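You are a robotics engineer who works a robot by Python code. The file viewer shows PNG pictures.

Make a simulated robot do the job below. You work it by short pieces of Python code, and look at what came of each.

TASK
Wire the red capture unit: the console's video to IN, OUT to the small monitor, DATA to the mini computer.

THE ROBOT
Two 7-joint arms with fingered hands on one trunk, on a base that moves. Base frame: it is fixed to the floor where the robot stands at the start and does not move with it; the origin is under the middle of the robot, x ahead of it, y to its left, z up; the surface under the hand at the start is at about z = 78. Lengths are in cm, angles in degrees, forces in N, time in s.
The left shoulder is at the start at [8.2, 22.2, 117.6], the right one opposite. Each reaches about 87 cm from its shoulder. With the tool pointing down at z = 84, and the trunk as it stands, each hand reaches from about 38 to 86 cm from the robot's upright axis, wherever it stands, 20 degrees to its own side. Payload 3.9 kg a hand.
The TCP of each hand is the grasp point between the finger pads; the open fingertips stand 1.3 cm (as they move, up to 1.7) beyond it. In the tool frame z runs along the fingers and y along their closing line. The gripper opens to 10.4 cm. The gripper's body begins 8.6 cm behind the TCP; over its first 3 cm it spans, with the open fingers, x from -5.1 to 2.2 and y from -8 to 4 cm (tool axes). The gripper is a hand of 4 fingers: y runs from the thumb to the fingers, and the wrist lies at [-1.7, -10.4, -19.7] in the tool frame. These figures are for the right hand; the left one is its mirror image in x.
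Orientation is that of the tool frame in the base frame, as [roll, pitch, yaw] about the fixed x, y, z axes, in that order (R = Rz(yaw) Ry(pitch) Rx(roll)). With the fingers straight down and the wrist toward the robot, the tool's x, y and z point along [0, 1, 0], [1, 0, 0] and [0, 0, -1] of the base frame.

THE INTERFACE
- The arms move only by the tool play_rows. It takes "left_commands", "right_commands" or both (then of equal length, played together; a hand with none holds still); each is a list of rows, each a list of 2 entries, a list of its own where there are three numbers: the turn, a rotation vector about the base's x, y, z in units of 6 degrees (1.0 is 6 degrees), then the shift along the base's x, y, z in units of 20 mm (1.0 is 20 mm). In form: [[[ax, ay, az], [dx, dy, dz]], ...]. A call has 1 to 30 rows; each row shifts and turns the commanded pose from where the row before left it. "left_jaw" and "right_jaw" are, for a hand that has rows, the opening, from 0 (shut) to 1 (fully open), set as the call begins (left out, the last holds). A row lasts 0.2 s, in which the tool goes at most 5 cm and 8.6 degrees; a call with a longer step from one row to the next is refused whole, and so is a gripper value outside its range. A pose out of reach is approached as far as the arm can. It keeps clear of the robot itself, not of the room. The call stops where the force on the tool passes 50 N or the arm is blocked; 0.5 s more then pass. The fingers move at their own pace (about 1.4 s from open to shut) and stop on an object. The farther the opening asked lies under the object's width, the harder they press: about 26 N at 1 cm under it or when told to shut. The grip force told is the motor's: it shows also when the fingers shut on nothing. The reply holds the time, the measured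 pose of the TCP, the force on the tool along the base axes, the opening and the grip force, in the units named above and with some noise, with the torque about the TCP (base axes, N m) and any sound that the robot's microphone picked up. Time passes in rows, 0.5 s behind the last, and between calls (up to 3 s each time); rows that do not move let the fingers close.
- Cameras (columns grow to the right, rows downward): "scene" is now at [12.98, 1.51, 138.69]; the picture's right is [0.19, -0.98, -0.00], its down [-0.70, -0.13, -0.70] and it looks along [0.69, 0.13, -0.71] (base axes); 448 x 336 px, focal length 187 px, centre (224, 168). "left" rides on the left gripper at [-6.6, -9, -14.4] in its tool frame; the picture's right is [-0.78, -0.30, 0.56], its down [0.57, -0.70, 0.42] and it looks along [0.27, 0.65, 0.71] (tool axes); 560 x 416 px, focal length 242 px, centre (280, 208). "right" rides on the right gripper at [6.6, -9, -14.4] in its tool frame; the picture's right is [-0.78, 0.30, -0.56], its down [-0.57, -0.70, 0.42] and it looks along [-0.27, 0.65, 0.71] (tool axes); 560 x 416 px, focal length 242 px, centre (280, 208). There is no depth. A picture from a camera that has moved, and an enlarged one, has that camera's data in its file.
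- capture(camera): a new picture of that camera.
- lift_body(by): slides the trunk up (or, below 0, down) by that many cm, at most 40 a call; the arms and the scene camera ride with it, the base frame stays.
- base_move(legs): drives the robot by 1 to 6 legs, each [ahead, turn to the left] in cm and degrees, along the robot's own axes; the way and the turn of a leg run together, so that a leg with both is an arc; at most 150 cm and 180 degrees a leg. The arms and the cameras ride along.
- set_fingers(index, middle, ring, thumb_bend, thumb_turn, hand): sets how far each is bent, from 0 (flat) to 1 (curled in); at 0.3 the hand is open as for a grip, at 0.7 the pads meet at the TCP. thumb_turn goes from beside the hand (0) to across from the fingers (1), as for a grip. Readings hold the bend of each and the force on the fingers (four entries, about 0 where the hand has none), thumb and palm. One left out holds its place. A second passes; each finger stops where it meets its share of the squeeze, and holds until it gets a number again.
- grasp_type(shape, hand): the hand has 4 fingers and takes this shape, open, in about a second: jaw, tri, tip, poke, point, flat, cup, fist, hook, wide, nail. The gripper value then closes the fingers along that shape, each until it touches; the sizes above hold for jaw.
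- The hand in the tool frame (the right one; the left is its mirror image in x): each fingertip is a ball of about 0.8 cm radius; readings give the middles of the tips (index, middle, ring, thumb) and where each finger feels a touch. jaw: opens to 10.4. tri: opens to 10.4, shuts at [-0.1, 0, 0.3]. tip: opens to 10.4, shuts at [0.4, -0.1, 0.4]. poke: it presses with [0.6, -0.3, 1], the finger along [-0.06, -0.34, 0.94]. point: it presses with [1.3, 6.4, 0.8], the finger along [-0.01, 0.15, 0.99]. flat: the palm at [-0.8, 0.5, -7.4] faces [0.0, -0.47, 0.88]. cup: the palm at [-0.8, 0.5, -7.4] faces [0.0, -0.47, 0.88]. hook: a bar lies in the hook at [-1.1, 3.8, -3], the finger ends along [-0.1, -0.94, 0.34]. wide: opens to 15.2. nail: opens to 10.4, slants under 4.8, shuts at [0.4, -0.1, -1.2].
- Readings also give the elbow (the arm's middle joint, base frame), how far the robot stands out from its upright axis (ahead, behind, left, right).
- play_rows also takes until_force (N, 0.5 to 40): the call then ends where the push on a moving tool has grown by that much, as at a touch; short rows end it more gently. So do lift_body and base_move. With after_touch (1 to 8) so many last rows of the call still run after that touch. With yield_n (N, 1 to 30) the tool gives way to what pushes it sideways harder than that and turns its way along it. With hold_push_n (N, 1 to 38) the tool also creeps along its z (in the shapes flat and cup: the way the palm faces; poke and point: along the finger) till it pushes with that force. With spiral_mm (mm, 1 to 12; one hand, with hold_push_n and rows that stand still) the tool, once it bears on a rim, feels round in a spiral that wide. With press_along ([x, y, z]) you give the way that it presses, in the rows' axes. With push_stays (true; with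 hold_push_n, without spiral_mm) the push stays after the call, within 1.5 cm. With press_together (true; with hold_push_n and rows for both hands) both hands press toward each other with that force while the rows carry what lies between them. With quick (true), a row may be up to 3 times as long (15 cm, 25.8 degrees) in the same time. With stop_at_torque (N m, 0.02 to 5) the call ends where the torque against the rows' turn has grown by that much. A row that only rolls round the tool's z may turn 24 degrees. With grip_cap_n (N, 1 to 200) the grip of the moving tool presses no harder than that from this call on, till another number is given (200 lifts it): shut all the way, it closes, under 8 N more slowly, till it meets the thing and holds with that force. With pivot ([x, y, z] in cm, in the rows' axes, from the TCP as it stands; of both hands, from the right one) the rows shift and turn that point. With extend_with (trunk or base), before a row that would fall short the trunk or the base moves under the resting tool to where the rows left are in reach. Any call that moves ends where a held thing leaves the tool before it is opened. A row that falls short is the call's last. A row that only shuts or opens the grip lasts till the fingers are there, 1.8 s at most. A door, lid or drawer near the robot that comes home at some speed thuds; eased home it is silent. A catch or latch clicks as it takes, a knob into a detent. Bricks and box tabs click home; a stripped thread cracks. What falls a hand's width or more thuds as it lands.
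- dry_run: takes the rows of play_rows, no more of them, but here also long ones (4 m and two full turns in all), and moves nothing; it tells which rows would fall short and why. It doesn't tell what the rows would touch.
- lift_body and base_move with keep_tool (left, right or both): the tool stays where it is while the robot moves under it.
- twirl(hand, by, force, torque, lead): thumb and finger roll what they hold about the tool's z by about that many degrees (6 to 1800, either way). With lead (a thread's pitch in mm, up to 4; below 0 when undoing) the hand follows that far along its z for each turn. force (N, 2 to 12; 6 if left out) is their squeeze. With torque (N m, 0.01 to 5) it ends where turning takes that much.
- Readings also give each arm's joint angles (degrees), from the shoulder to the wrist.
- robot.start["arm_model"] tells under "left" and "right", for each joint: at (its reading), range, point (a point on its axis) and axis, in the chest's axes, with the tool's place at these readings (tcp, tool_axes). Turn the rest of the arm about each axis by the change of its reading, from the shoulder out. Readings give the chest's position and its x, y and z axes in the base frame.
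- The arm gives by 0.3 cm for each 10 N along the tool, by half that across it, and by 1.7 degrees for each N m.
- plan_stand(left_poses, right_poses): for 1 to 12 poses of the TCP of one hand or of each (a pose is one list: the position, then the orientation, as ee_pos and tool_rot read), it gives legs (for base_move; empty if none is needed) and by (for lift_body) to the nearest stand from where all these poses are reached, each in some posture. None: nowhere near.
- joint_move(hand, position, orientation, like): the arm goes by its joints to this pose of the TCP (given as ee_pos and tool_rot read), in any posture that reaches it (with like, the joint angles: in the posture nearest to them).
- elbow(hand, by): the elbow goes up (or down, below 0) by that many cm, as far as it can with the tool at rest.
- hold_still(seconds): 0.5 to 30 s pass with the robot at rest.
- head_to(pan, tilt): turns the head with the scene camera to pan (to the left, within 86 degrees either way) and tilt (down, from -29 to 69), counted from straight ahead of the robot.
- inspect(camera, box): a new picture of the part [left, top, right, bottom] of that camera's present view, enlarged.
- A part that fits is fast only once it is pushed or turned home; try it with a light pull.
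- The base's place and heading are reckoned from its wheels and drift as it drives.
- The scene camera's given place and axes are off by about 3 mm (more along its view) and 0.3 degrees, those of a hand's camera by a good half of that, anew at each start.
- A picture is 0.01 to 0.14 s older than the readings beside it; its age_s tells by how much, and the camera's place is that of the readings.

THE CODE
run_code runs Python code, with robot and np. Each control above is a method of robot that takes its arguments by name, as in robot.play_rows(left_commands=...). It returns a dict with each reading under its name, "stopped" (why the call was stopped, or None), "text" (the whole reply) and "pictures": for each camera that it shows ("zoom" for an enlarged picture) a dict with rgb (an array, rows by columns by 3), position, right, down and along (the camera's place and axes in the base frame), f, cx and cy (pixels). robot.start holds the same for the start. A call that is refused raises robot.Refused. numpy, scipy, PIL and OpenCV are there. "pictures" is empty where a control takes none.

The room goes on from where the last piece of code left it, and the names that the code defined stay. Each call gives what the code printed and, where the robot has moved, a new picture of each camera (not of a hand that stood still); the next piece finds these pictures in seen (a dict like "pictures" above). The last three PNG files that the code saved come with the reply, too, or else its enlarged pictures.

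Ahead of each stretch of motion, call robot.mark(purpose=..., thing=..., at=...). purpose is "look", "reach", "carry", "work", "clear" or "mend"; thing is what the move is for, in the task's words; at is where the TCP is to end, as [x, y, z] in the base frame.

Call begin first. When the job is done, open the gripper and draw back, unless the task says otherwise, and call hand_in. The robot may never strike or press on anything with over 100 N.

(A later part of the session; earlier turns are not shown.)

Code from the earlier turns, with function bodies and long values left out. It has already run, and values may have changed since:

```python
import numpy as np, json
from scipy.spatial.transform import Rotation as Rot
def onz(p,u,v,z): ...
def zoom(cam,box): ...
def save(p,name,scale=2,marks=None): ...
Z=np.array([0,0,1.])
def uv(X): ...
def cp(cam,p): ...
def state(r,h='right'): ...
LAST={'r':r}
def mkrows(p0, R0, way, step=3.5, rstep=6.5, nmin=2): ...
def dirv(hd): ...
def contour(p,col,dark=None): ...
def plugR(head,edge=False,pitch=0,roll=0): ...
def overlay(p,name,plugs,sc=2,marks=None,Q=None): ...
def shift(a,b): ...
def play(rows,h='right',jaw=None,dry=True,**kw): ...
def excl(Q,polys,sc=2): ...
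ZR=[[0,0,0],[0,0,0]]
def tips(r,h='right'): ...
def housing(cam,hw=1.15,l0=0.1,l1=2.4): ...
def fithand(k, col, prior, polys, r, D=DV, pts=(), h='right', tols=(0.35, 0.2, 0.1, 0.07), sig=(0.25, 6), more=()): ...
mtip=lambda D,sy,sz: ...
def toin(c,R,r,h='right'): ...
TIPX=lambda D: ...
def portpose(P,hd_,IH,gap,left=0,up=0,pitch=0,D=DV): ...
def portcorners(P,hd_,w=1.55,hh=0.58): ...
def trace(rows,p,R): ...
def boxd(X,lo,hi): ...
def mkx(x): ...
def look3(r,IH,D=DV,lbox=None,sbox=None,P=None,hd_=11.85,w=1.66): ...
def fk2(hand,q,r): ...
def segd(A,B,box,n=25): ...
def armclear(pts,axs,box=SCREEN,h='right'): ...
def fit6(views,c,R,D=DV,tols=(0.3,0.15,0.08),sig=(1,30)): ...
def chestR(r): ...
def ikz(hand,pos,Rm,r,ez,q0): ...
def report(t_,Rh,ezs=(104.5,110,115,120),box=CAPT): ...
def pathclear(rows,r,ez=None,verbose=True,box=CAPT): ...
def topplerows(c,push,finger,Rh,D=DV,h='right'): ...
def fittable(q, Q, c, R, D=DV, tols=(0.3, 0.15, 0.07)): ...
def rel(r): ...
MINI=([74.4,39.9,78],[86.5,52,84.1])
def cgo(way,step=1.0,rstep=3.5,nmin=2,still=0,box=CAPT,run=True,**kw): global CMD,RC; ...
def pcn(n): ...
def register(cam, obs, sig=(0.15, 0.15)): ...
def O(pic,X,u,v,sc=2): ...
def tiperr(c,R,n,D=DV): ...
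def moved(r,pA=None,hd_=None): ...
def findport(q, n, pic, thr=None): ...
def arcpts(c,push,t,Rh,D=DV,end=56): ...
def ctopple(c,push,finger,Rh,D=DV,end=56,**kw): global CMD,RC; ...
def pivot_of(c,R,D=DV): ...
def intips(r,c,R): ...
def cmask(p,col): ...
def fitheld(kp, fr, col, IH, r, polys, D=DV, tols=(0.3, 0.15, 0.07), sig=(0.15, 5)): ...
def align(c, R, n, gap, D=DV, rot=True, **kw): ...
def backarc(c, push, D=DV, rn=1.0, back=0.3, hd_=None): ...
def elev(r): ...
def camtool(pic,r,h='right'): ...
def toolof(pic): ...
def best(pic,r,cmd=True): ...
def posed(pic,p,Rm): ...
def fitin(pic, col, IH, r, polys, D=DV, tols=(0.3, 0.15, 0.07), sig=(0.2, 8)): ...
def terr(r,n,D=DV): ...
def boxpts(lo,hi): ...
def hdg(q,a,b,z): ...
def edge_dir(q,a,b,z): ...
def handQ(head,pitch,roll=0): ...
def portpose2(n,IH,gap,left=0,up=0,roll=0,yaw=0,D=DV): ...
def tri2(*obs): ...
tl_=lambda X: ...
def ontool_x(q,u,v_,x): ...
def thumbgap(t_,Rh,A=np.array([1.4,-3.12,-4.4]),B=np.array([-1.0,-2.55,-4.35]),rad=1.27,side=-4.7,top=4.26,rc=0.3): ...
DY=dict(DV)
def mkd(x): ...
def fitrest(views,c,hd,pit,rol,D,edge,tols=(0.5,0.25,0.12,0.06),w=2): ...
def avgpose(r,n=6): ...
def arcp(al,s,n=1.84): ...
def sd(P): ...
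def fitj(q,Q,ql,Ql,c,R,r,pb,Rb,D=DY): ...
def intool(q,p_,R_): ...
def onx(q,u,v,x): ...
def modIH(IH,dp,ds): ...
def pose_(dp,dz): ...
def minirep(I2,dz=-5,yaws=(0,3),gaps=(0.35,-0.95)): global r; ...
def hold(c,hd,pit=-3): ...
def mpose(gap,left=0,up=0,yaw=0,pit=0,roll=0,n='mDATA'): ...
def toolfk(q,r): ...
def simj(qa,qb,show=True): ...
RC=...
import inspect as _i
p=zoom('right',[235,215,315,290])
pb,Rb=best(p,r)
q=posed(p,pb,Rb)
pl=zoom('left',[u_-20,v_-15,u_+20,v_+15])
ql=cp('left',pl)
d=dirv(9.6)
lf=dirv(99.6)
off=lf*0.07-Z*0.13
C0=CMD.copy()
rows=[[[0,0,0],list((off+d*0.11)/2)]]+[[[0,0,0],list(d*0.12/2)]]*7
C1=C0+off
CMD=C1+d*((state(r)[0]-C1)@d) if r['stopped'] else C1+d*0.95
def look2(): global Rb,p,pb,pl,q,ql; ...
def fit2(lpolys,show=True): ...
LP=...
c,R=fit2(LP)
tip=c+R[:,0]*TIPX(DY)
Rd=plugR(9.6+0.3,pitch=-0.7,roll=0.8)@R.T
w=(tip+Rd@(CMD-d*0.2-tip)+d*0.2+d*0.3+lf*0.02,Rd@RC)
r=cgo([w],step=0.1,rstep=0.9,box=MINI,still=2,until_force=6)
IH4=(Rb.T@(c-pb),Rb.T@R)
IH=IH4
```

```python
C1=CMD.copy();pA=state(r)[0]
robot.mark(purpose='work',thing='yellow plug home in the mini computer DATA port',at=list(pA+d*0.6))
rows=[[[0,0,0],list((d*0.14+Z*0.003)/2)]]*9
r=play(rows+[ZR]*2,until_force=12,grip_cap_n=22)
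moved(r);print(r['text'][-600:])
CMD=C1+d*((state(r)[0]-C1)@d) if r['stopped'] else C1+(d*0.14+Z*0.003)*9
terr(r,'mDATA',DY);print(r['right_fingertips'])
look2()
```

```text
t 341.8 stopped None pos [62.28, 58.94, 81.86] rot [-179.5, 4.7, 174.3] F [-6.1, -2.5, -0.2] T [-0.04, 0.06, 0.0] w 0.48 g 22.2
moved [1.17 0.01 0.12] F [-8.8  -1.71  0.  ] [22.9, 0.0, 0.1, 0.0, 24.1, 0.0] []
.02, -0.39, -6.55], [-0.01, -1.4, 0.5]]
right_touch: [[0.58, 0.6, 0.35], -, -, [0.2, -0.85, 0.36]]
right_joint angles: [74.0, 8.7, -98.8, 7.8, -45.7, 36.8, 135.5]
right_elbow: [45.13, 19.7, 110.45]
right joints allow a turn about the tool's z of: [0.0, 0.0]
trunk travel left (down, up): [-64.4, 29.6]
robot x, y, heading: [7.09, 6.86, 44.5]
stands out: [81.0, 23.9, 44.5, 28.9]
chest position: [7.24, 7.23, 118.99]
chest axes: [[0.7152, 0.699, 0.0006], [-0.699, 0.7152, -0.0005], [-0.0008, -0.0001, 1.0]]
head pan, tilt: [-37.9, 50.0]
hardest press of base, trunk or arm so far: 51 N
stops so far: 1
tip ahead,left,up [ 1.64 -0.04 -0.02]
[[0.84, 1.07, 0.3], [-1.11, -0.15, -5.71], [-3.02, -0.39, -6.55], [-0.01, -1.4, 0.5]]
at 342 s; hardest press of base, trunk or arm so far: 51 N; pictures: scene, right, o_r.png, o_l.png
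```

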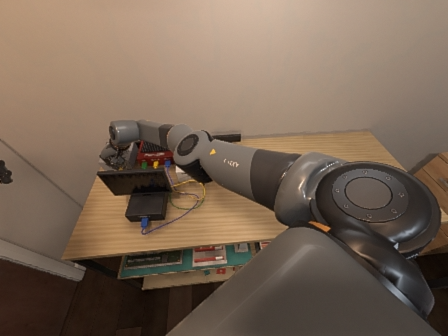

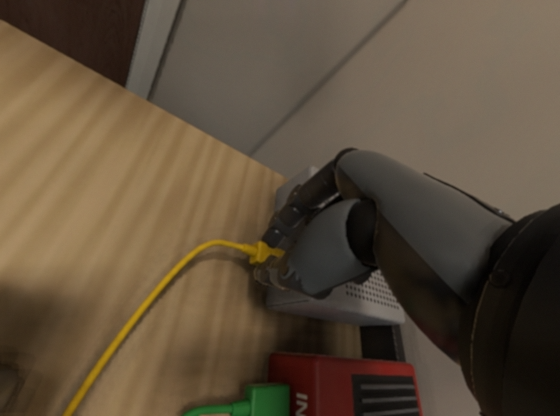

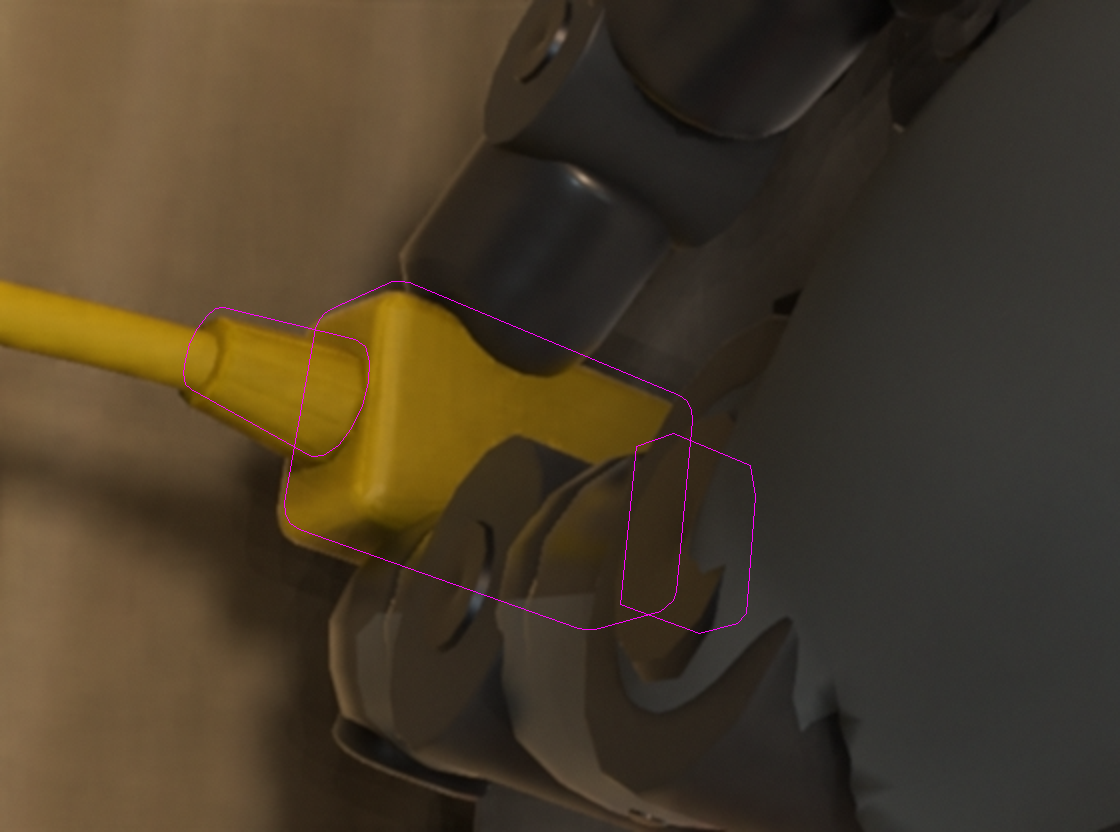

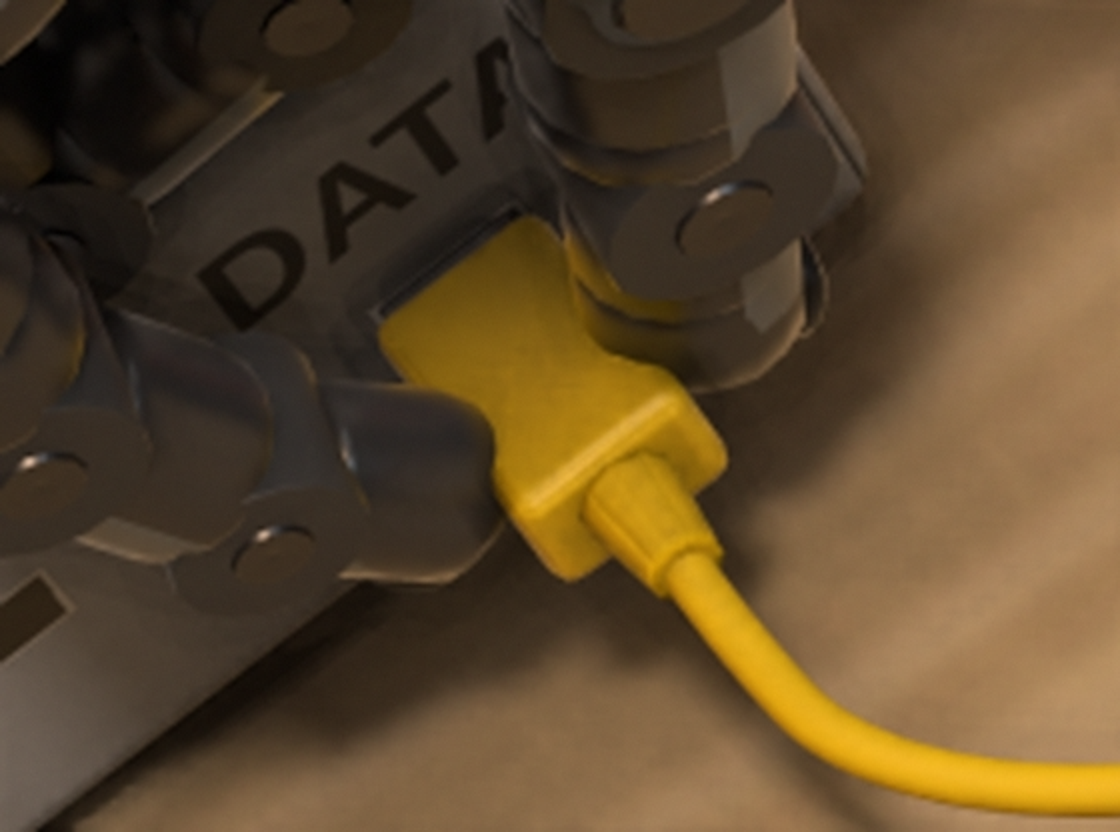

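```python
a1=cp('left',zoom('left',[250,80,400,192]));save(a1,'a1.png',scale=2)
a2=zoom('right',[250,250,450,400]);a2=posed(a2,pb,Rb);save(a2,'a2.png',scale=2)
pts,axs=fk2('right',np.array(r['right_joint angles']),r);print(armclear(pts,axs))
for n in (4,8,12,16):
    print(n,robot.dry_run(right_commands=[[[0,0,0],list(d*0.14/2)]]*n)['text'][:400])
print(r['left_ee_pos'],r['left_tool_rot'],r['left_joint angles'],r['left_elbow'])
save(cp('left',robot.capture(camera='left')['pictures']['left']),'a3.png',scale=2)
```

```text
(np.float64(5.397371356110227), np.float64(15.291008297079074), np.float64(7.530197913670724))
4 every row is in reach
right fingertips at the last pose, as now bent (base frame): [[62.5, 60.2, 81.4], [63.8, 58.9, 87.5], [65.5, 58.5, 88.5], [63.1, 57.7, 81.3]]
8 every row is in reach
right fingertips at the last pose, as now bent (base frame): [[63.1, 60.2, 81.4], [64.3, 58.9, 87.5], [66.1, 58.6, 88.5], [63.6, 57.8, 81.3]]
12 right hand would fall short: row 11 (row 11: joint 3 at its end (1 is at the shoulder); short by 0.3 cm and 0.0 degrees; another posture of the arm reaches the last pose; with extend_with the robot looks for a place from which the rows are in reach)
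right fingertips at the last pose, as now bent (base frame): [[63.6, 60.3, 81.4], [64.9, 59.0, 87.5], [66.7, 58.6, 88.5], [64.2, 57.8, 81.3]]
16 right hand would fall short: row 11, 16 (row 11: joint 3 at its end (1 is at the shoulder); short by 0.3 cm and 0.0 degrees; the last pose is in reach with the trunk moved by -5.0 cm; with extend_with the robot looks for a place from which the rows are in reach)
right fingertips at the last pose, as now bent (base frame): [[64.2, 60.4, 81.4], [65.4, 59.1, 87.5], [67.2, 58.7, 88.5], [64.8, 57.9, 81
[34.02, 61.11, 107.83] [-179.9, -0.2, 100.4] [35.8, 35.9, -4.7, 118.0, 53.7, -102.3, 7.0] [0.61, 52.08, 102.18]
at 342 s; hardest press of base, trunk or arm so far: 51 N; pictures: scene, a1.png, a2.png, a3.png
```

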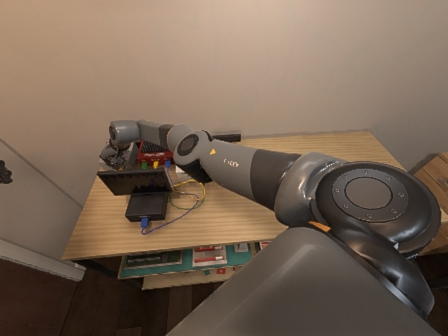

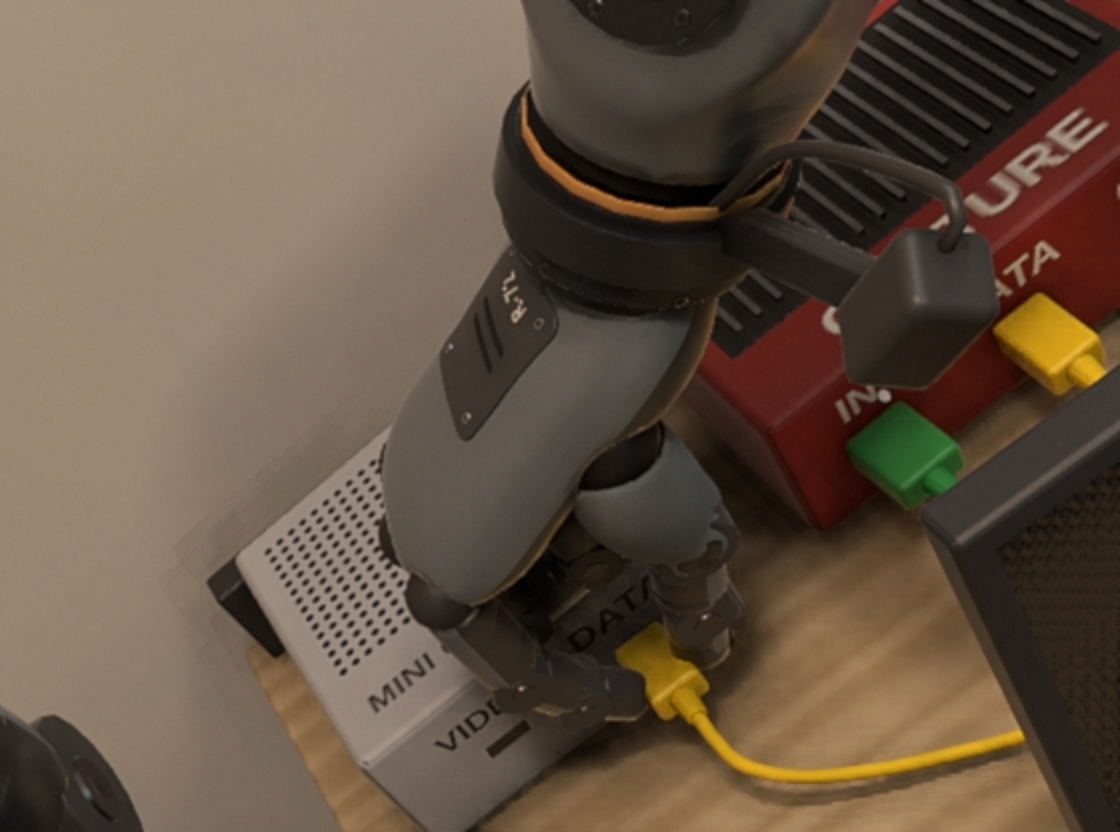

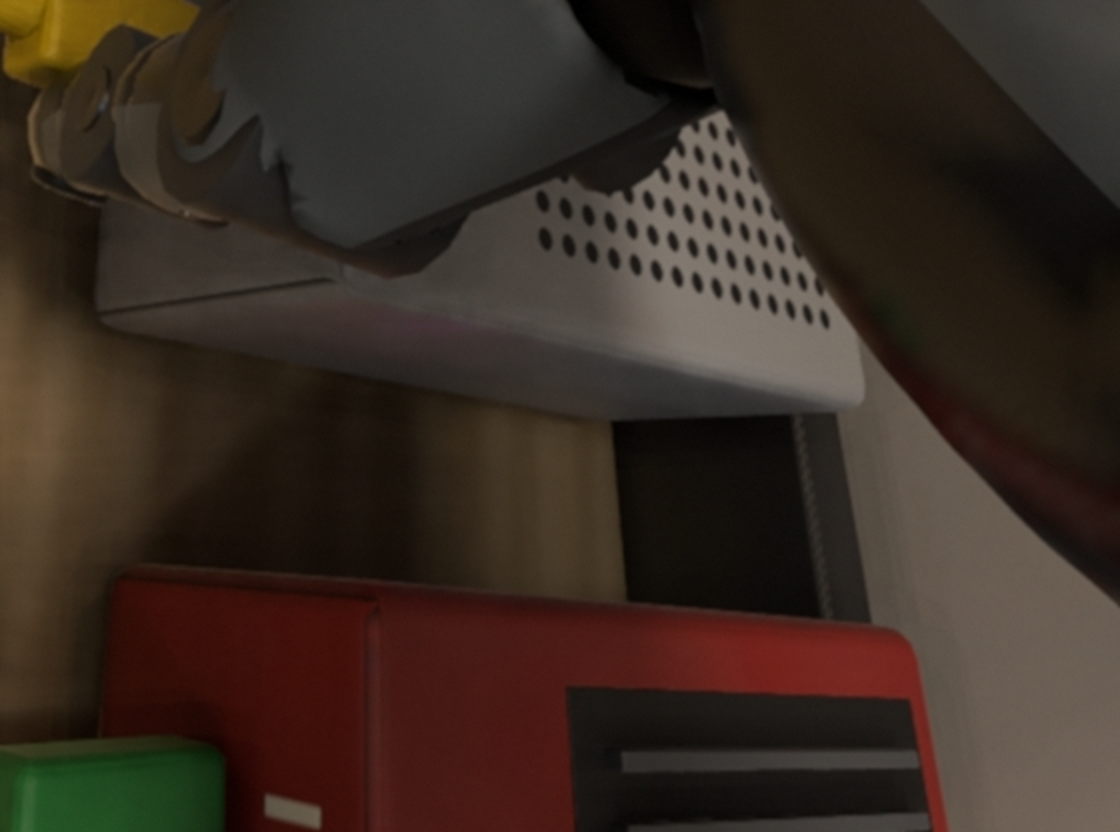

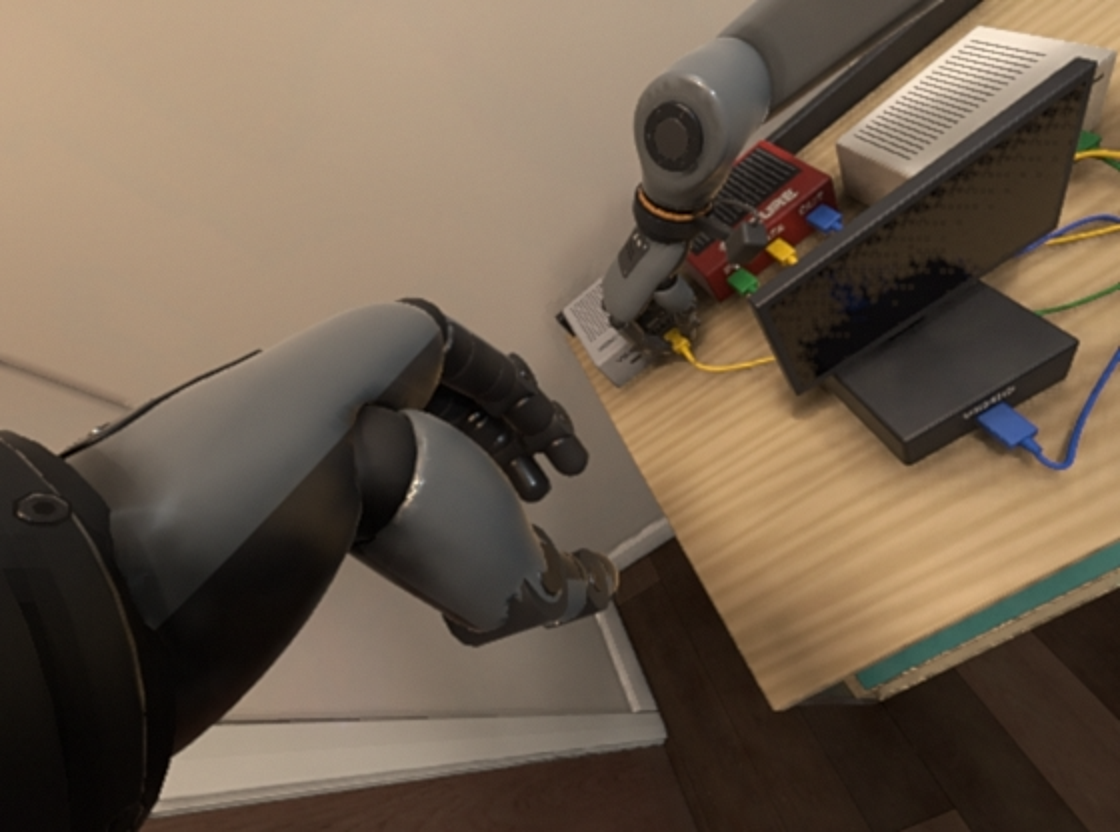

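```python
def head(pic,a,b,z,sc=2):
    A=onz(pic,np.array(a)/sc,z);B_=onz(pic,np.array(b)/sc,z);v=B_-A;return A,B_,np.degrees(np.arctan2(v[1],v[0]))
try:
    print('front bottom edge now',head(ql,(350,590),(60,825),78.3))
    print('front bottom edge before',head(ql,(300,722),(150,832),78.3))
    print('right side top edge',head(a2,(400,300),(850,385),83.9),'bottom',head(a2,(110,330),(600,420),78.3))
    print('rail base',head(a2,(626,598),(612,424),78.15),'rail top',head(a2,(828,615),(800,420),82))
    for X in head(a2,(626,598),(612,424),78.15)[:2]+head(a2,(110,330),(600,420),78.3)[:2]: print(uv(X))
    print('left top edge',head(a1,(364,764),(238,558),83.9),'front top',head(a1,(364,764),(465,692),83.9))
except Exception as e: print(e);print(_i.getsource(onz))
LP=[[(555,200),(900,200),(900,400),(680,390),(590,350),(565,270)],[(250,370),(420,375),(490,410),(505,470),(495,510),(250,600)],[(630,620),(740,530),(1120,530),(1120,832),(630,832)],[(100,0),(400,0),(400,230),(100,230)],[(0,250),(200,250),(200,500),(0,500)]]
c,R=fit2(LP)
```

```text
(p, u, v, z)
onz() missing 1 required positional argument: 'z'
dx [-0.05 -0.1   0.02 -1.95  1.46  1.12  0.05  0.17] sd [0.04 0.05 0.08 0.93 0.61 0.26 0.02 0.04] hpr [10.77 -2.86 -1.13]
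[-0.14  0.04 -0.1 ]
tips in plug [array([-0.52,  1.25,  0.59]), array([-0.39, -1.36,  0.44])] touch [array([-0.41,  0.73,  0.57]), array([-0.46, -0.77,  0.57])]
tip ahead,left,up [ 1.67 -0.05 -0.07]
at 342 s; hardest press of base, trunk or arm so far: 51 N; pictures: o_r.png, o_l.png
```

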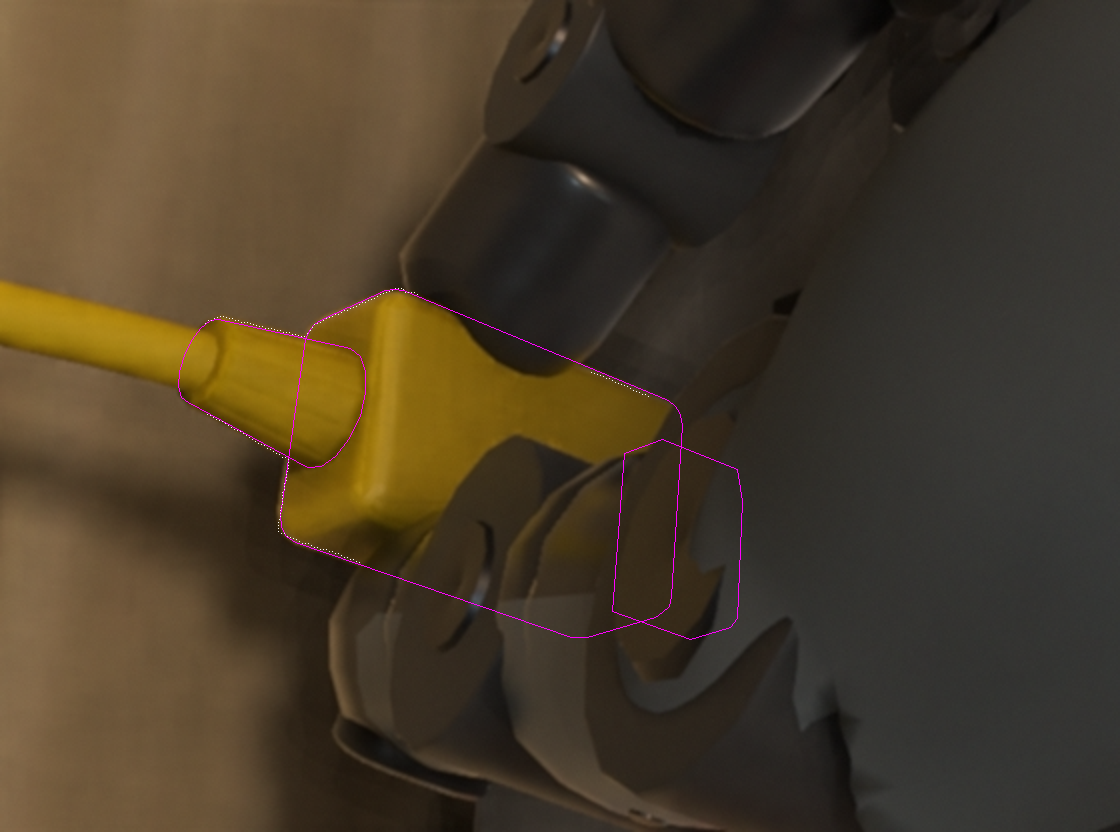

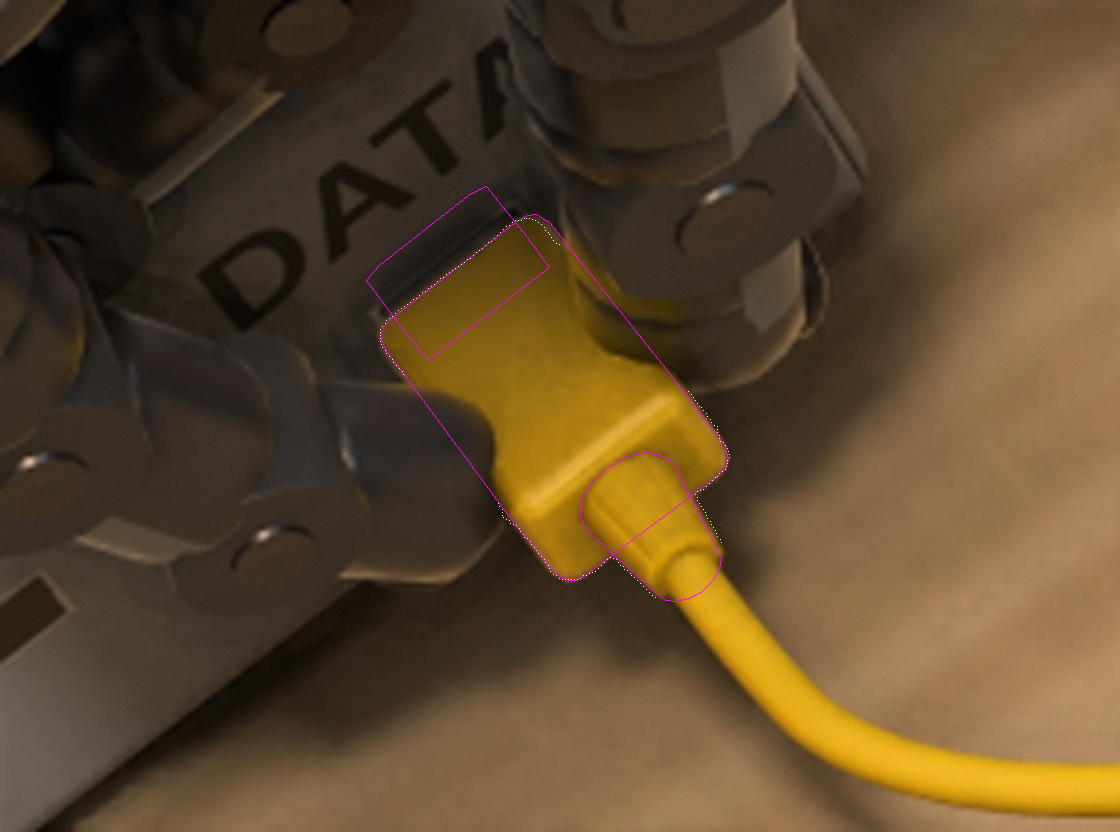

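```python
def head(pic,a,b,z,sc=2):
    A=onz(pic,a[0]/sc,a[1]/sc,z);B_=onz(pic,b[0]/sc,b[1]/sc,z);v=B_-A;return np.round(uv(A),2),np.round(uv(B_),2),round(float(np.degrees(np.arctan2(v[1],v[0]))),1)
print('front bottom edge now',head(ql,(350,590),(60,825),78.3))
print('right side top edge',head(a2,(400,300),(850,385),83.9),'bottom',head(a2,(110,330),(600,420),78.3))
print('rail base',head(a2,(626,598),(612,424),78.15),'rail top',head(a2,(828,615),(800,420),82))
print('left top edge',head(a1,(364,764),(238,558),83.9),'front top',head(a1,(364,764),(465,692),83.9))
print('holes row',head(a2,(545,238),(825,320),83.9), head(a1,(344,671),(269,551),83.9))
o=cgo([(CMD+dirv(12)*1.15-lf*0.08,RC)],step=0.15,box=MINI,run=False);print(o.round(1))
```

```text
front bottom edge now (array([75.71, 45.62, 78.3 ]), array([75.65, 48.72, 78.3 ]), 104.2)
right side top edge (array([76.39, 40.1 , 83.9 ]), array([86.6 , 40.23, 83.9 ]), 13.8) bottom (array([76.16, 40.15, 78.3 ]), array([87.73, 40.  , 78.3 ]), 12.3)
rail base (array([88.19, 37.11, 78.15]), array([88.3 , 39.98, 78.15]), 100.8) rail top (array([88.19, 37.07, 82.  ]), array([88.33, 39.94, 82.  ]), 100.3)
left top edge (array([75.54, 51.94, 83.9 ]), array([87.1 , 51.84, 83.9 ]), 12.5) front top (array([75.54, 51.94, 83.9 ]), array([75.22, 48.27, 83.9 ]), -82.0)
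holes row (array([79.23, 41.27, 83.9 ]), array([86.19, 41.14, 83.9 ]), 11.9) (array([79.28, 50.91, 83.9 ]), array([86.28, 50.82, 83.9 ]), 12.2)
min cam,knuckle,forearm,disc,wrist [ 3.34  0.26  5.6  15.01  7.63] 10
[[74.3 43.4 81.8  3.3  0.3  5.6 15.3  7.6]
 [74.4 43.4 81.8  3.4  0.3  5.7 15.3  7.8]
 [74.6 43.4 81.8  3.6  0.3  5.7 15.2  8. ]
 [74.7 43.4 81.8  3.7  0.3  5.8 15.1  8.2]
 [74.8 43.4 81.8  3.9  0.3  5.7 15.   8.4]
 [75.  43.4 81.8  4.   0.3  5.9 15.   8.5]
 [75.1 43.3 81.8  4.1  0.3  6.  15.1  8.6]
 [75.3 43.3 81.8  4.3  0.3  6.1 15.1  8.6]
 [75.4 43.3 81.8  4.4  0.3  6.1 15.1  8.7]
 [75.4 43.3 81.8  4.4  0.3  6.1 15.2  8.7]]
at 342 s; hardest press of base, trunk or arm so far: 51 N; pictures: none, as the robot has not moved
```

```python
d=dirv(12.5);lf=dirv(102.5)
tip=c+R[:,0]*TIPX(DY);IH=(Rb.T@(c-pb),Rb.T@R)
Rd=plugR(12.0,pitch=-1.5,roll=-0.6)@R.T
print(np.degrees(Rot.from_matrix(Rd).as_rotvec()))
base=tip+Rd@(CMD-d*0.5-tip)+d*0.5-lf*0.08
w1=(base+d*0.3,Rd@RC);w2=(base+d*1.3,Rd@RC)
pA=state(r)[0]
robot.mark(purpose='work',thing='yellow plug home in the mini computer DATA port',at=list(pA+d*0.7))
r=cgo([w1,w2],step=0.15,rstep=0.9,box=MINI,still=2,until_force=13)
moved(r);print(r['right_fingertips'],r['right_joint angles'],r['right_elbow'])
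if r['stopped']: CMD=base+d*((state(r)[0]-base)@d);RC=w2[1]
look2()
```

```text
[ 0.79 -1.23  1.21]
min cam,knuckle,forearm,disc,wrist [ 3.29  0.23  4.9  15.02  7.41] 11
t 344.6 stopped None pos [63.41, 59.09, 81.67] rot [179.6, 5.9, 175.7] F [-8.7, -2.7, -1.3] T [0.0, 0.05, -0.01] w 0.48 g 22.1
!! heard: snap
moved [ 1.14 -0.1  -0.19] F [-9.05 -0.9  -0.12] [23.3, 0.0, 0.0, 0.0, 23.9, 0.0] ['heard: snap']
[[0.84, 1.07, 0.3], [-1.11, -0.15, -5.71], [-3.02, -0.39, -6.55], [-0.01, -1.4, 0.5]] [79.4, 9.9, -143.7, 15.8, 6.4, 30.9, 126.1] [46.7, 19.17, 111.66]
at 345 s; hardest press of base, trunk or arm so far: 51 N; pictures: scene, right, o_r.png, o_l.png
```

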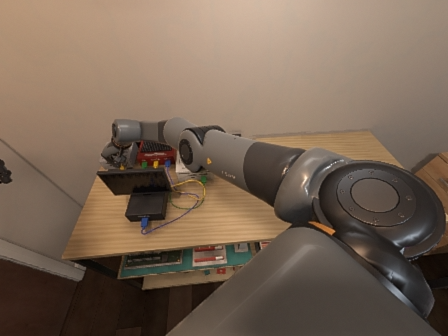

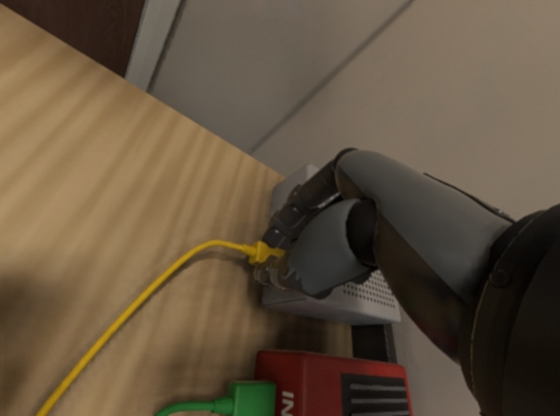

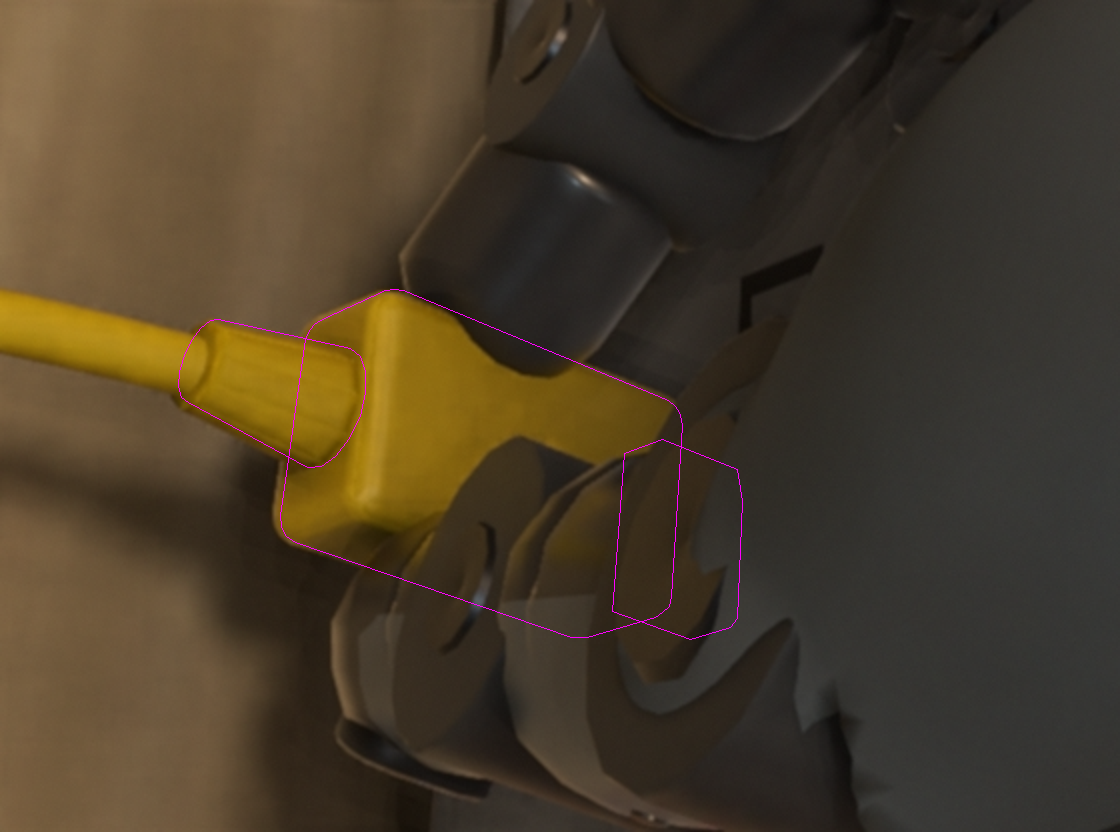

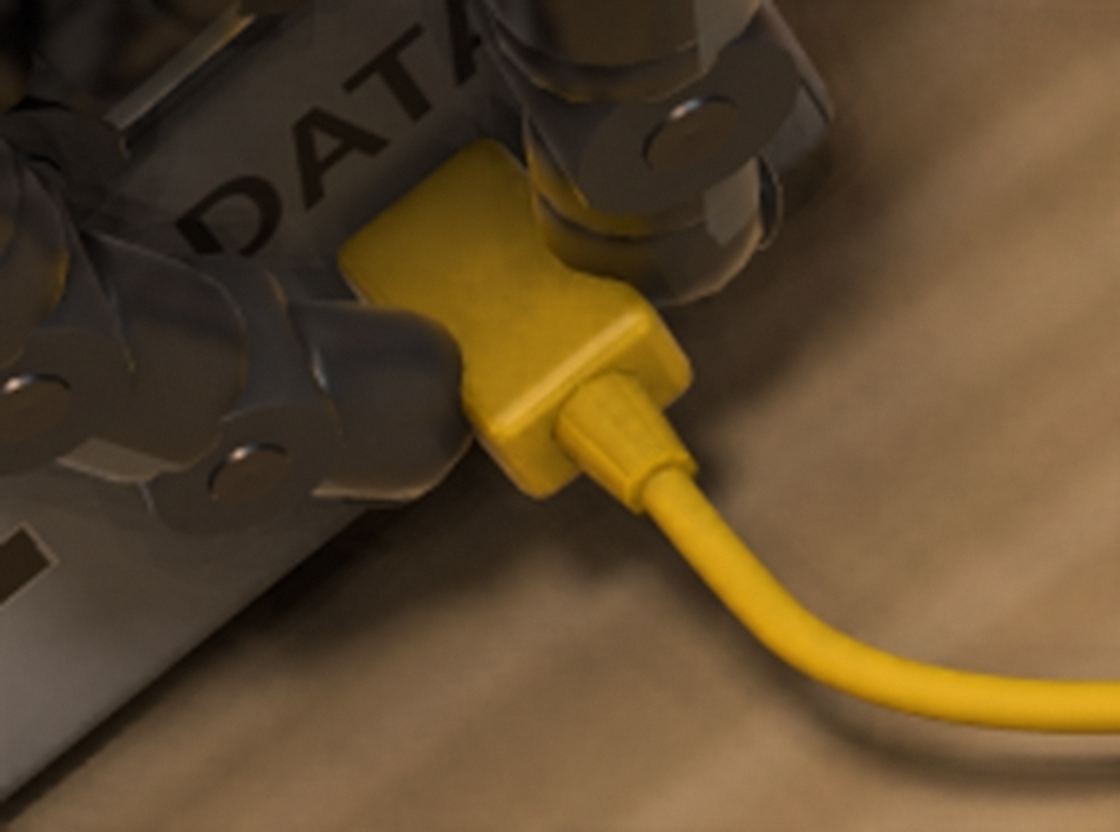

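```python
pts,axs=fk2('right',np.array(r['right_joint angles']),r);print('clear',armclear(pts,axs));print(np.round(pts,1))
pA=state(r)[0]
robot.mark(purpose='work',thing='light pull on the yellow plug in the mini computer',at=list(pA-d*0.1))
r=cgo([(CMD-d*0.88-lf*0.03,RC)],step=0.18,box=MINI,still=3)
moved(r);print(r['right_fingertips'],r['right_joint angles'],r['right_elbow'])
pts,axs=fk2('right',np.array(r['right_joint angles']),r);print('clear',armclear(pts,axs))
look2()
```

```text
clear (np.float64(6.063553396212681), np.float64(14.720710948817967), np.float64(8.288572087986392))
[[ 22.8   1.  118.8]
 [ 28.7  -2.2 120.4]
 [ 34.4   4.1 118.6]
 [ 46.4  19.2 111.6]
 [ 53.7  27.4 109.1]
 [ 62.1  48.4 101.3]
 [ 62.8  51.7  96.9]]
min cam,knuckle,forearm,disc,wrist [ 3.46  0.23  5.91 14.72  7.73] 7
t 346.9 stopped None pos [63.15, 58.9, 81.62] rot [179.4, 6.3, 175.5] F [1.3, -0.1, -1.4] T [0.03, -0.04, 0.02] w 0.44 g 22.5
moved [-0.29 -0.13 -0.05] F [ 0.65 -0.46 -1.36] [23.7, 0.0, 0.1, 0.1, 23.9, 0.0] []
[[0.84, 1.07, 0.3], [-1.11, -0.15, -5.71], [-3.02, -0.39, -6.55], [0.03, -1.4, 0.47]] [80.3, 12.7, -133.5, 20.3, -6.8, 28.4, 129.5] [47.28, 18.73, 112.54]
clear (np.float64(6.722770956036197), np.float64(15.058678507734001), np.float64(7.863180942098573))
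at 347 s; hardest press of base, trunk or arm so far: 51 N; pictures: scene, o_r.png, o_l.png
```

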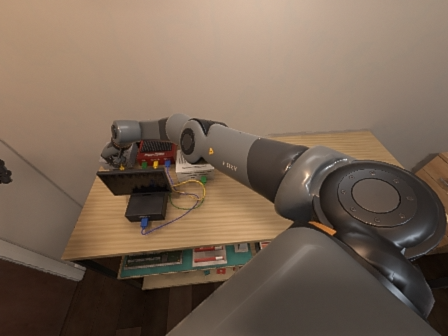

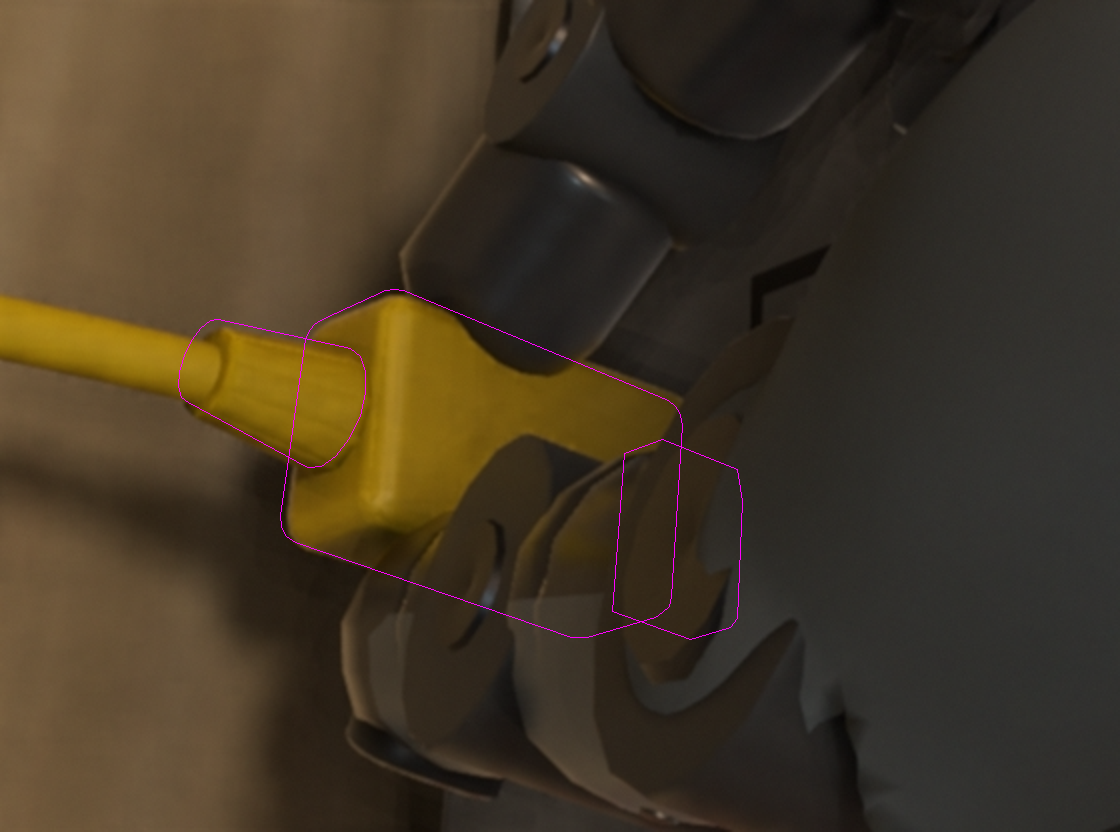

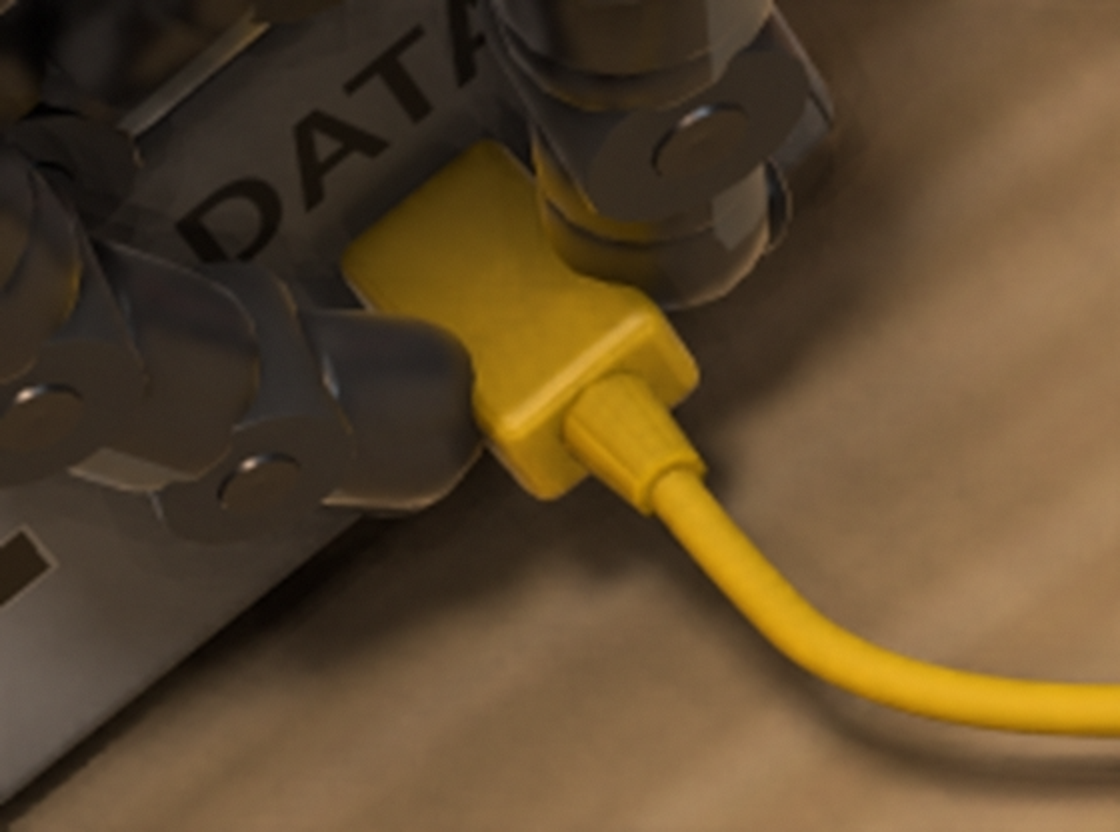

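```python
pA=state(r)[0]
r=cgo([(CMD-d*0.24-Z*0.03,RC)],step=0.15,box=MINI,still=3)
moved(r);print(r['right_fingertips'],r['right_joint angles'],r['right_elbow'])
look2()
```

```text
min cam,knuckle,forearm,disc,wrist [ 3.22  0.2   6.94 15.38  7.32] 2
t 347.9 stopped None pos [63.23, 59.04, 81.62] rot [179.3, 6.4, 175.6] F [5.6, 0.0, -0.5] T [0.02, -0.02, 0.0] w 0.44 g 22.0
moved [0.11 0.12 0.  ] F [ 4.95 -0.27 -0.62] [23.3, 0.1, 0.1, 0.0, 24.1, 0.0] []
[[0.84, 1.07, 0.3], [-1.11, -0.15, -5.71], [-3.02, -0.39, -6.55], [-0.11, -1.36, 0.4]] [80.1, 13.4, -130.2, 20.9, -11.4, 28.0, 130.9] [47.58, 18.91, 112.53]
at 348 s; hardest press of base, trunk or arm so far: 51 N; pictures: scene, o_r.png, o_l.png
```

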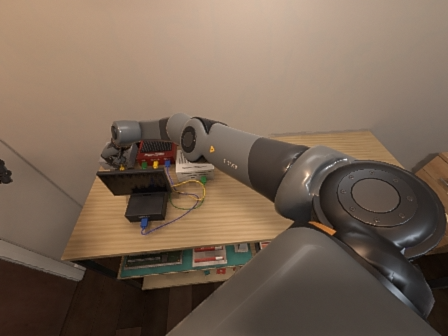

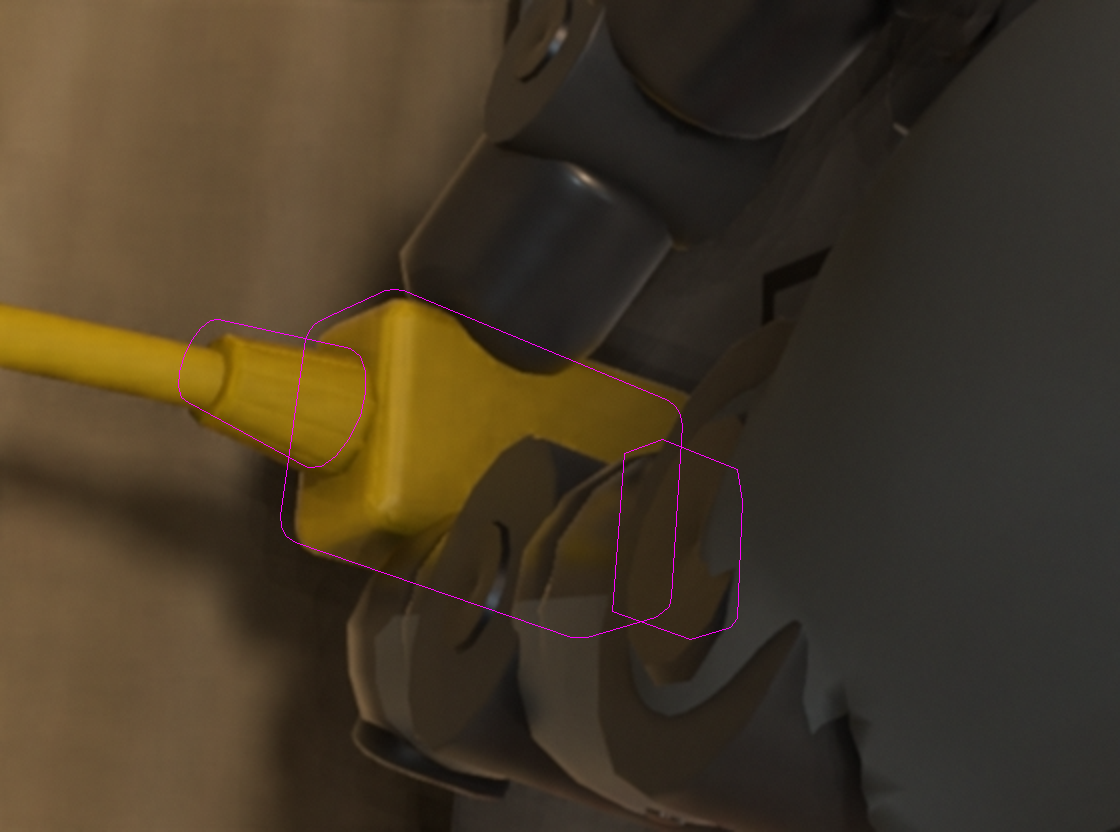

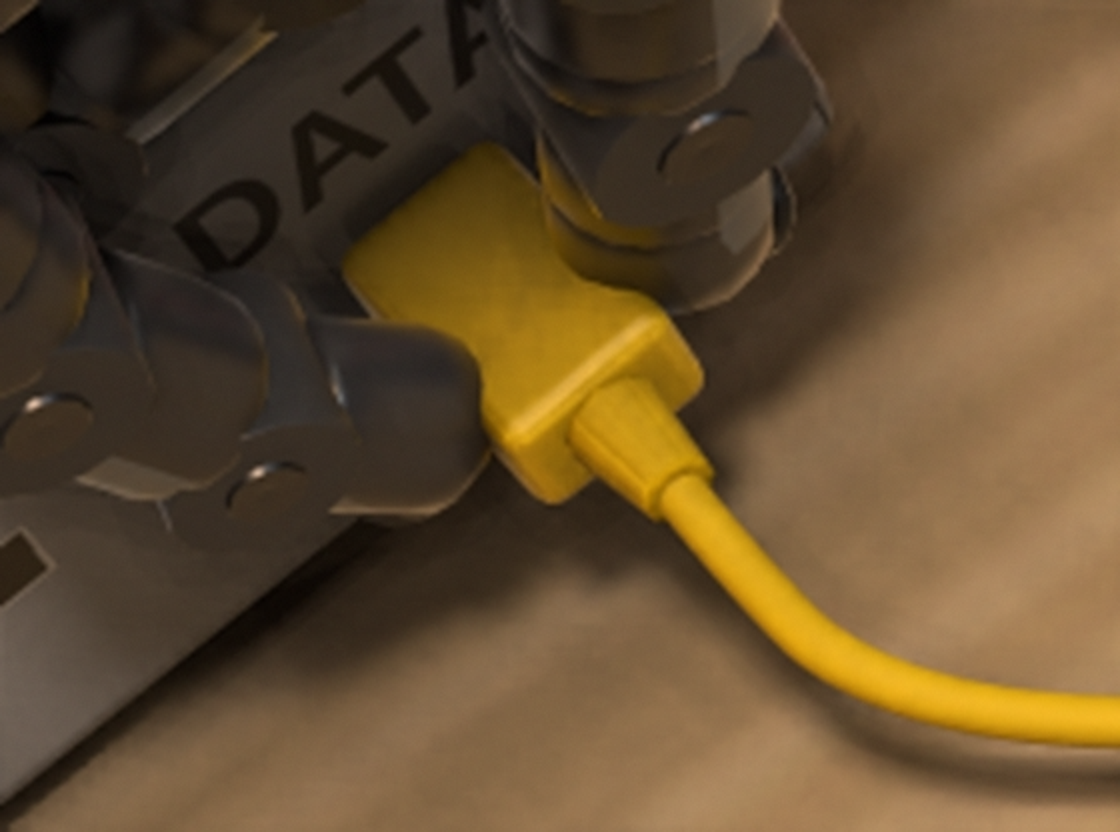

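```python
C0=CMD+d*0.25
Rend=Rot.from_euler('xyz',[180,0,168],degrees=True).as_matrix()
Rmid=Rot.from_euler('xyz',[179.5,3,174],degrees=True).as_matrix()
way=[(C0+Z*3-d*0.1,RC),(C0+Z*10-d*0.6-lf*0.5,Rmid),(C0+Z*19-d*2.5-lf*4,Rmid),(C0+Z*25-d*7-lf*12,Rend)]
rows=mkrows(C0,RC,way,2.5,4,2)
rr=dict(LAST['r']);rr['right_ee_pos']=list(C0);rr['right_tool_rot']=list(Rot.from_matrix(RC).as_euler('xyz',degrees=True))
for ez in (110,114,120): 
    o=pathclear(rows,rr,ez=ez,verbose=(ez==114),box=MINI);print(ez,o.min(0)[3:])
print(robot.dry_run(right_commands=rows)['text']);print(way[-1][0])
```

```text
110 [ 3.45  1.02  4.48 16.16  7.67]
u v z cam knuckle forearm disc wrist
[[ 74.6  43.2  82.5   3.5   1.    7.9  15.3   8. ]
 [ 74.6  43.2  84.3   3.6   2.8   9.2  16.8   8.3]
 [ 74.5  43.2  86.6   5.    5.1  10.5  18.4   9.5]
 [ 74.3  43.   89.    6.5   7.5  11.7  19.7  11. ]
 [ 74.1  42.8  91.3   8.2   9.8  12.9  21.   12.7]
 [ 73.8  42.4  93.5   9.9  12.   14.1  22.3  14.3]
 [ 73.4  41.7  95.8  11.8  14.4  15.4  23.6  16. ]
 [ 72.9  40.8  98.   13.6  16.6  16.7  25.   17.6]
 [ 72.4  39.7 100.   15.4  18.6  17.9  26.2  19.1]
 [ 71.7  38.6 101.6  16.9  20.2  19.1  27.2  20.3]
 [ 70.9  37.1 103.1  18.3  21.8  20.   28.1  21.4]
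 [ 70.   35.5 104.5  19.7  23.3  19.   28.4  22.5]
 [ 68.9  33.6 105.6  20.9  24.9  18.4  28.7  23.5]
 [ 68.   32.1 106.4  21.7  26.   18.1  28.9  24.1]
 [ 67.6  31.3 106.7  22.   26.6  18.   29.   24.4]]
114 [ 3.45  1.02  7.85 15.3   7.96]
120 [ 3.45  1.02  7.87 13.67  8.42]
every row is in reach
right fingertips at the last pose, as now bent (base frame): [[58.0, 46.8, 106.4], [59.6, 45.2, 112.4], [61.5, 44.6, 113.2], [58.4, 44.3, 106.3]]
[ 58.78  45.7  106.69]
at 348 s; hardest press of base, trunk or arm so far: 51 N; pictures: scene
```

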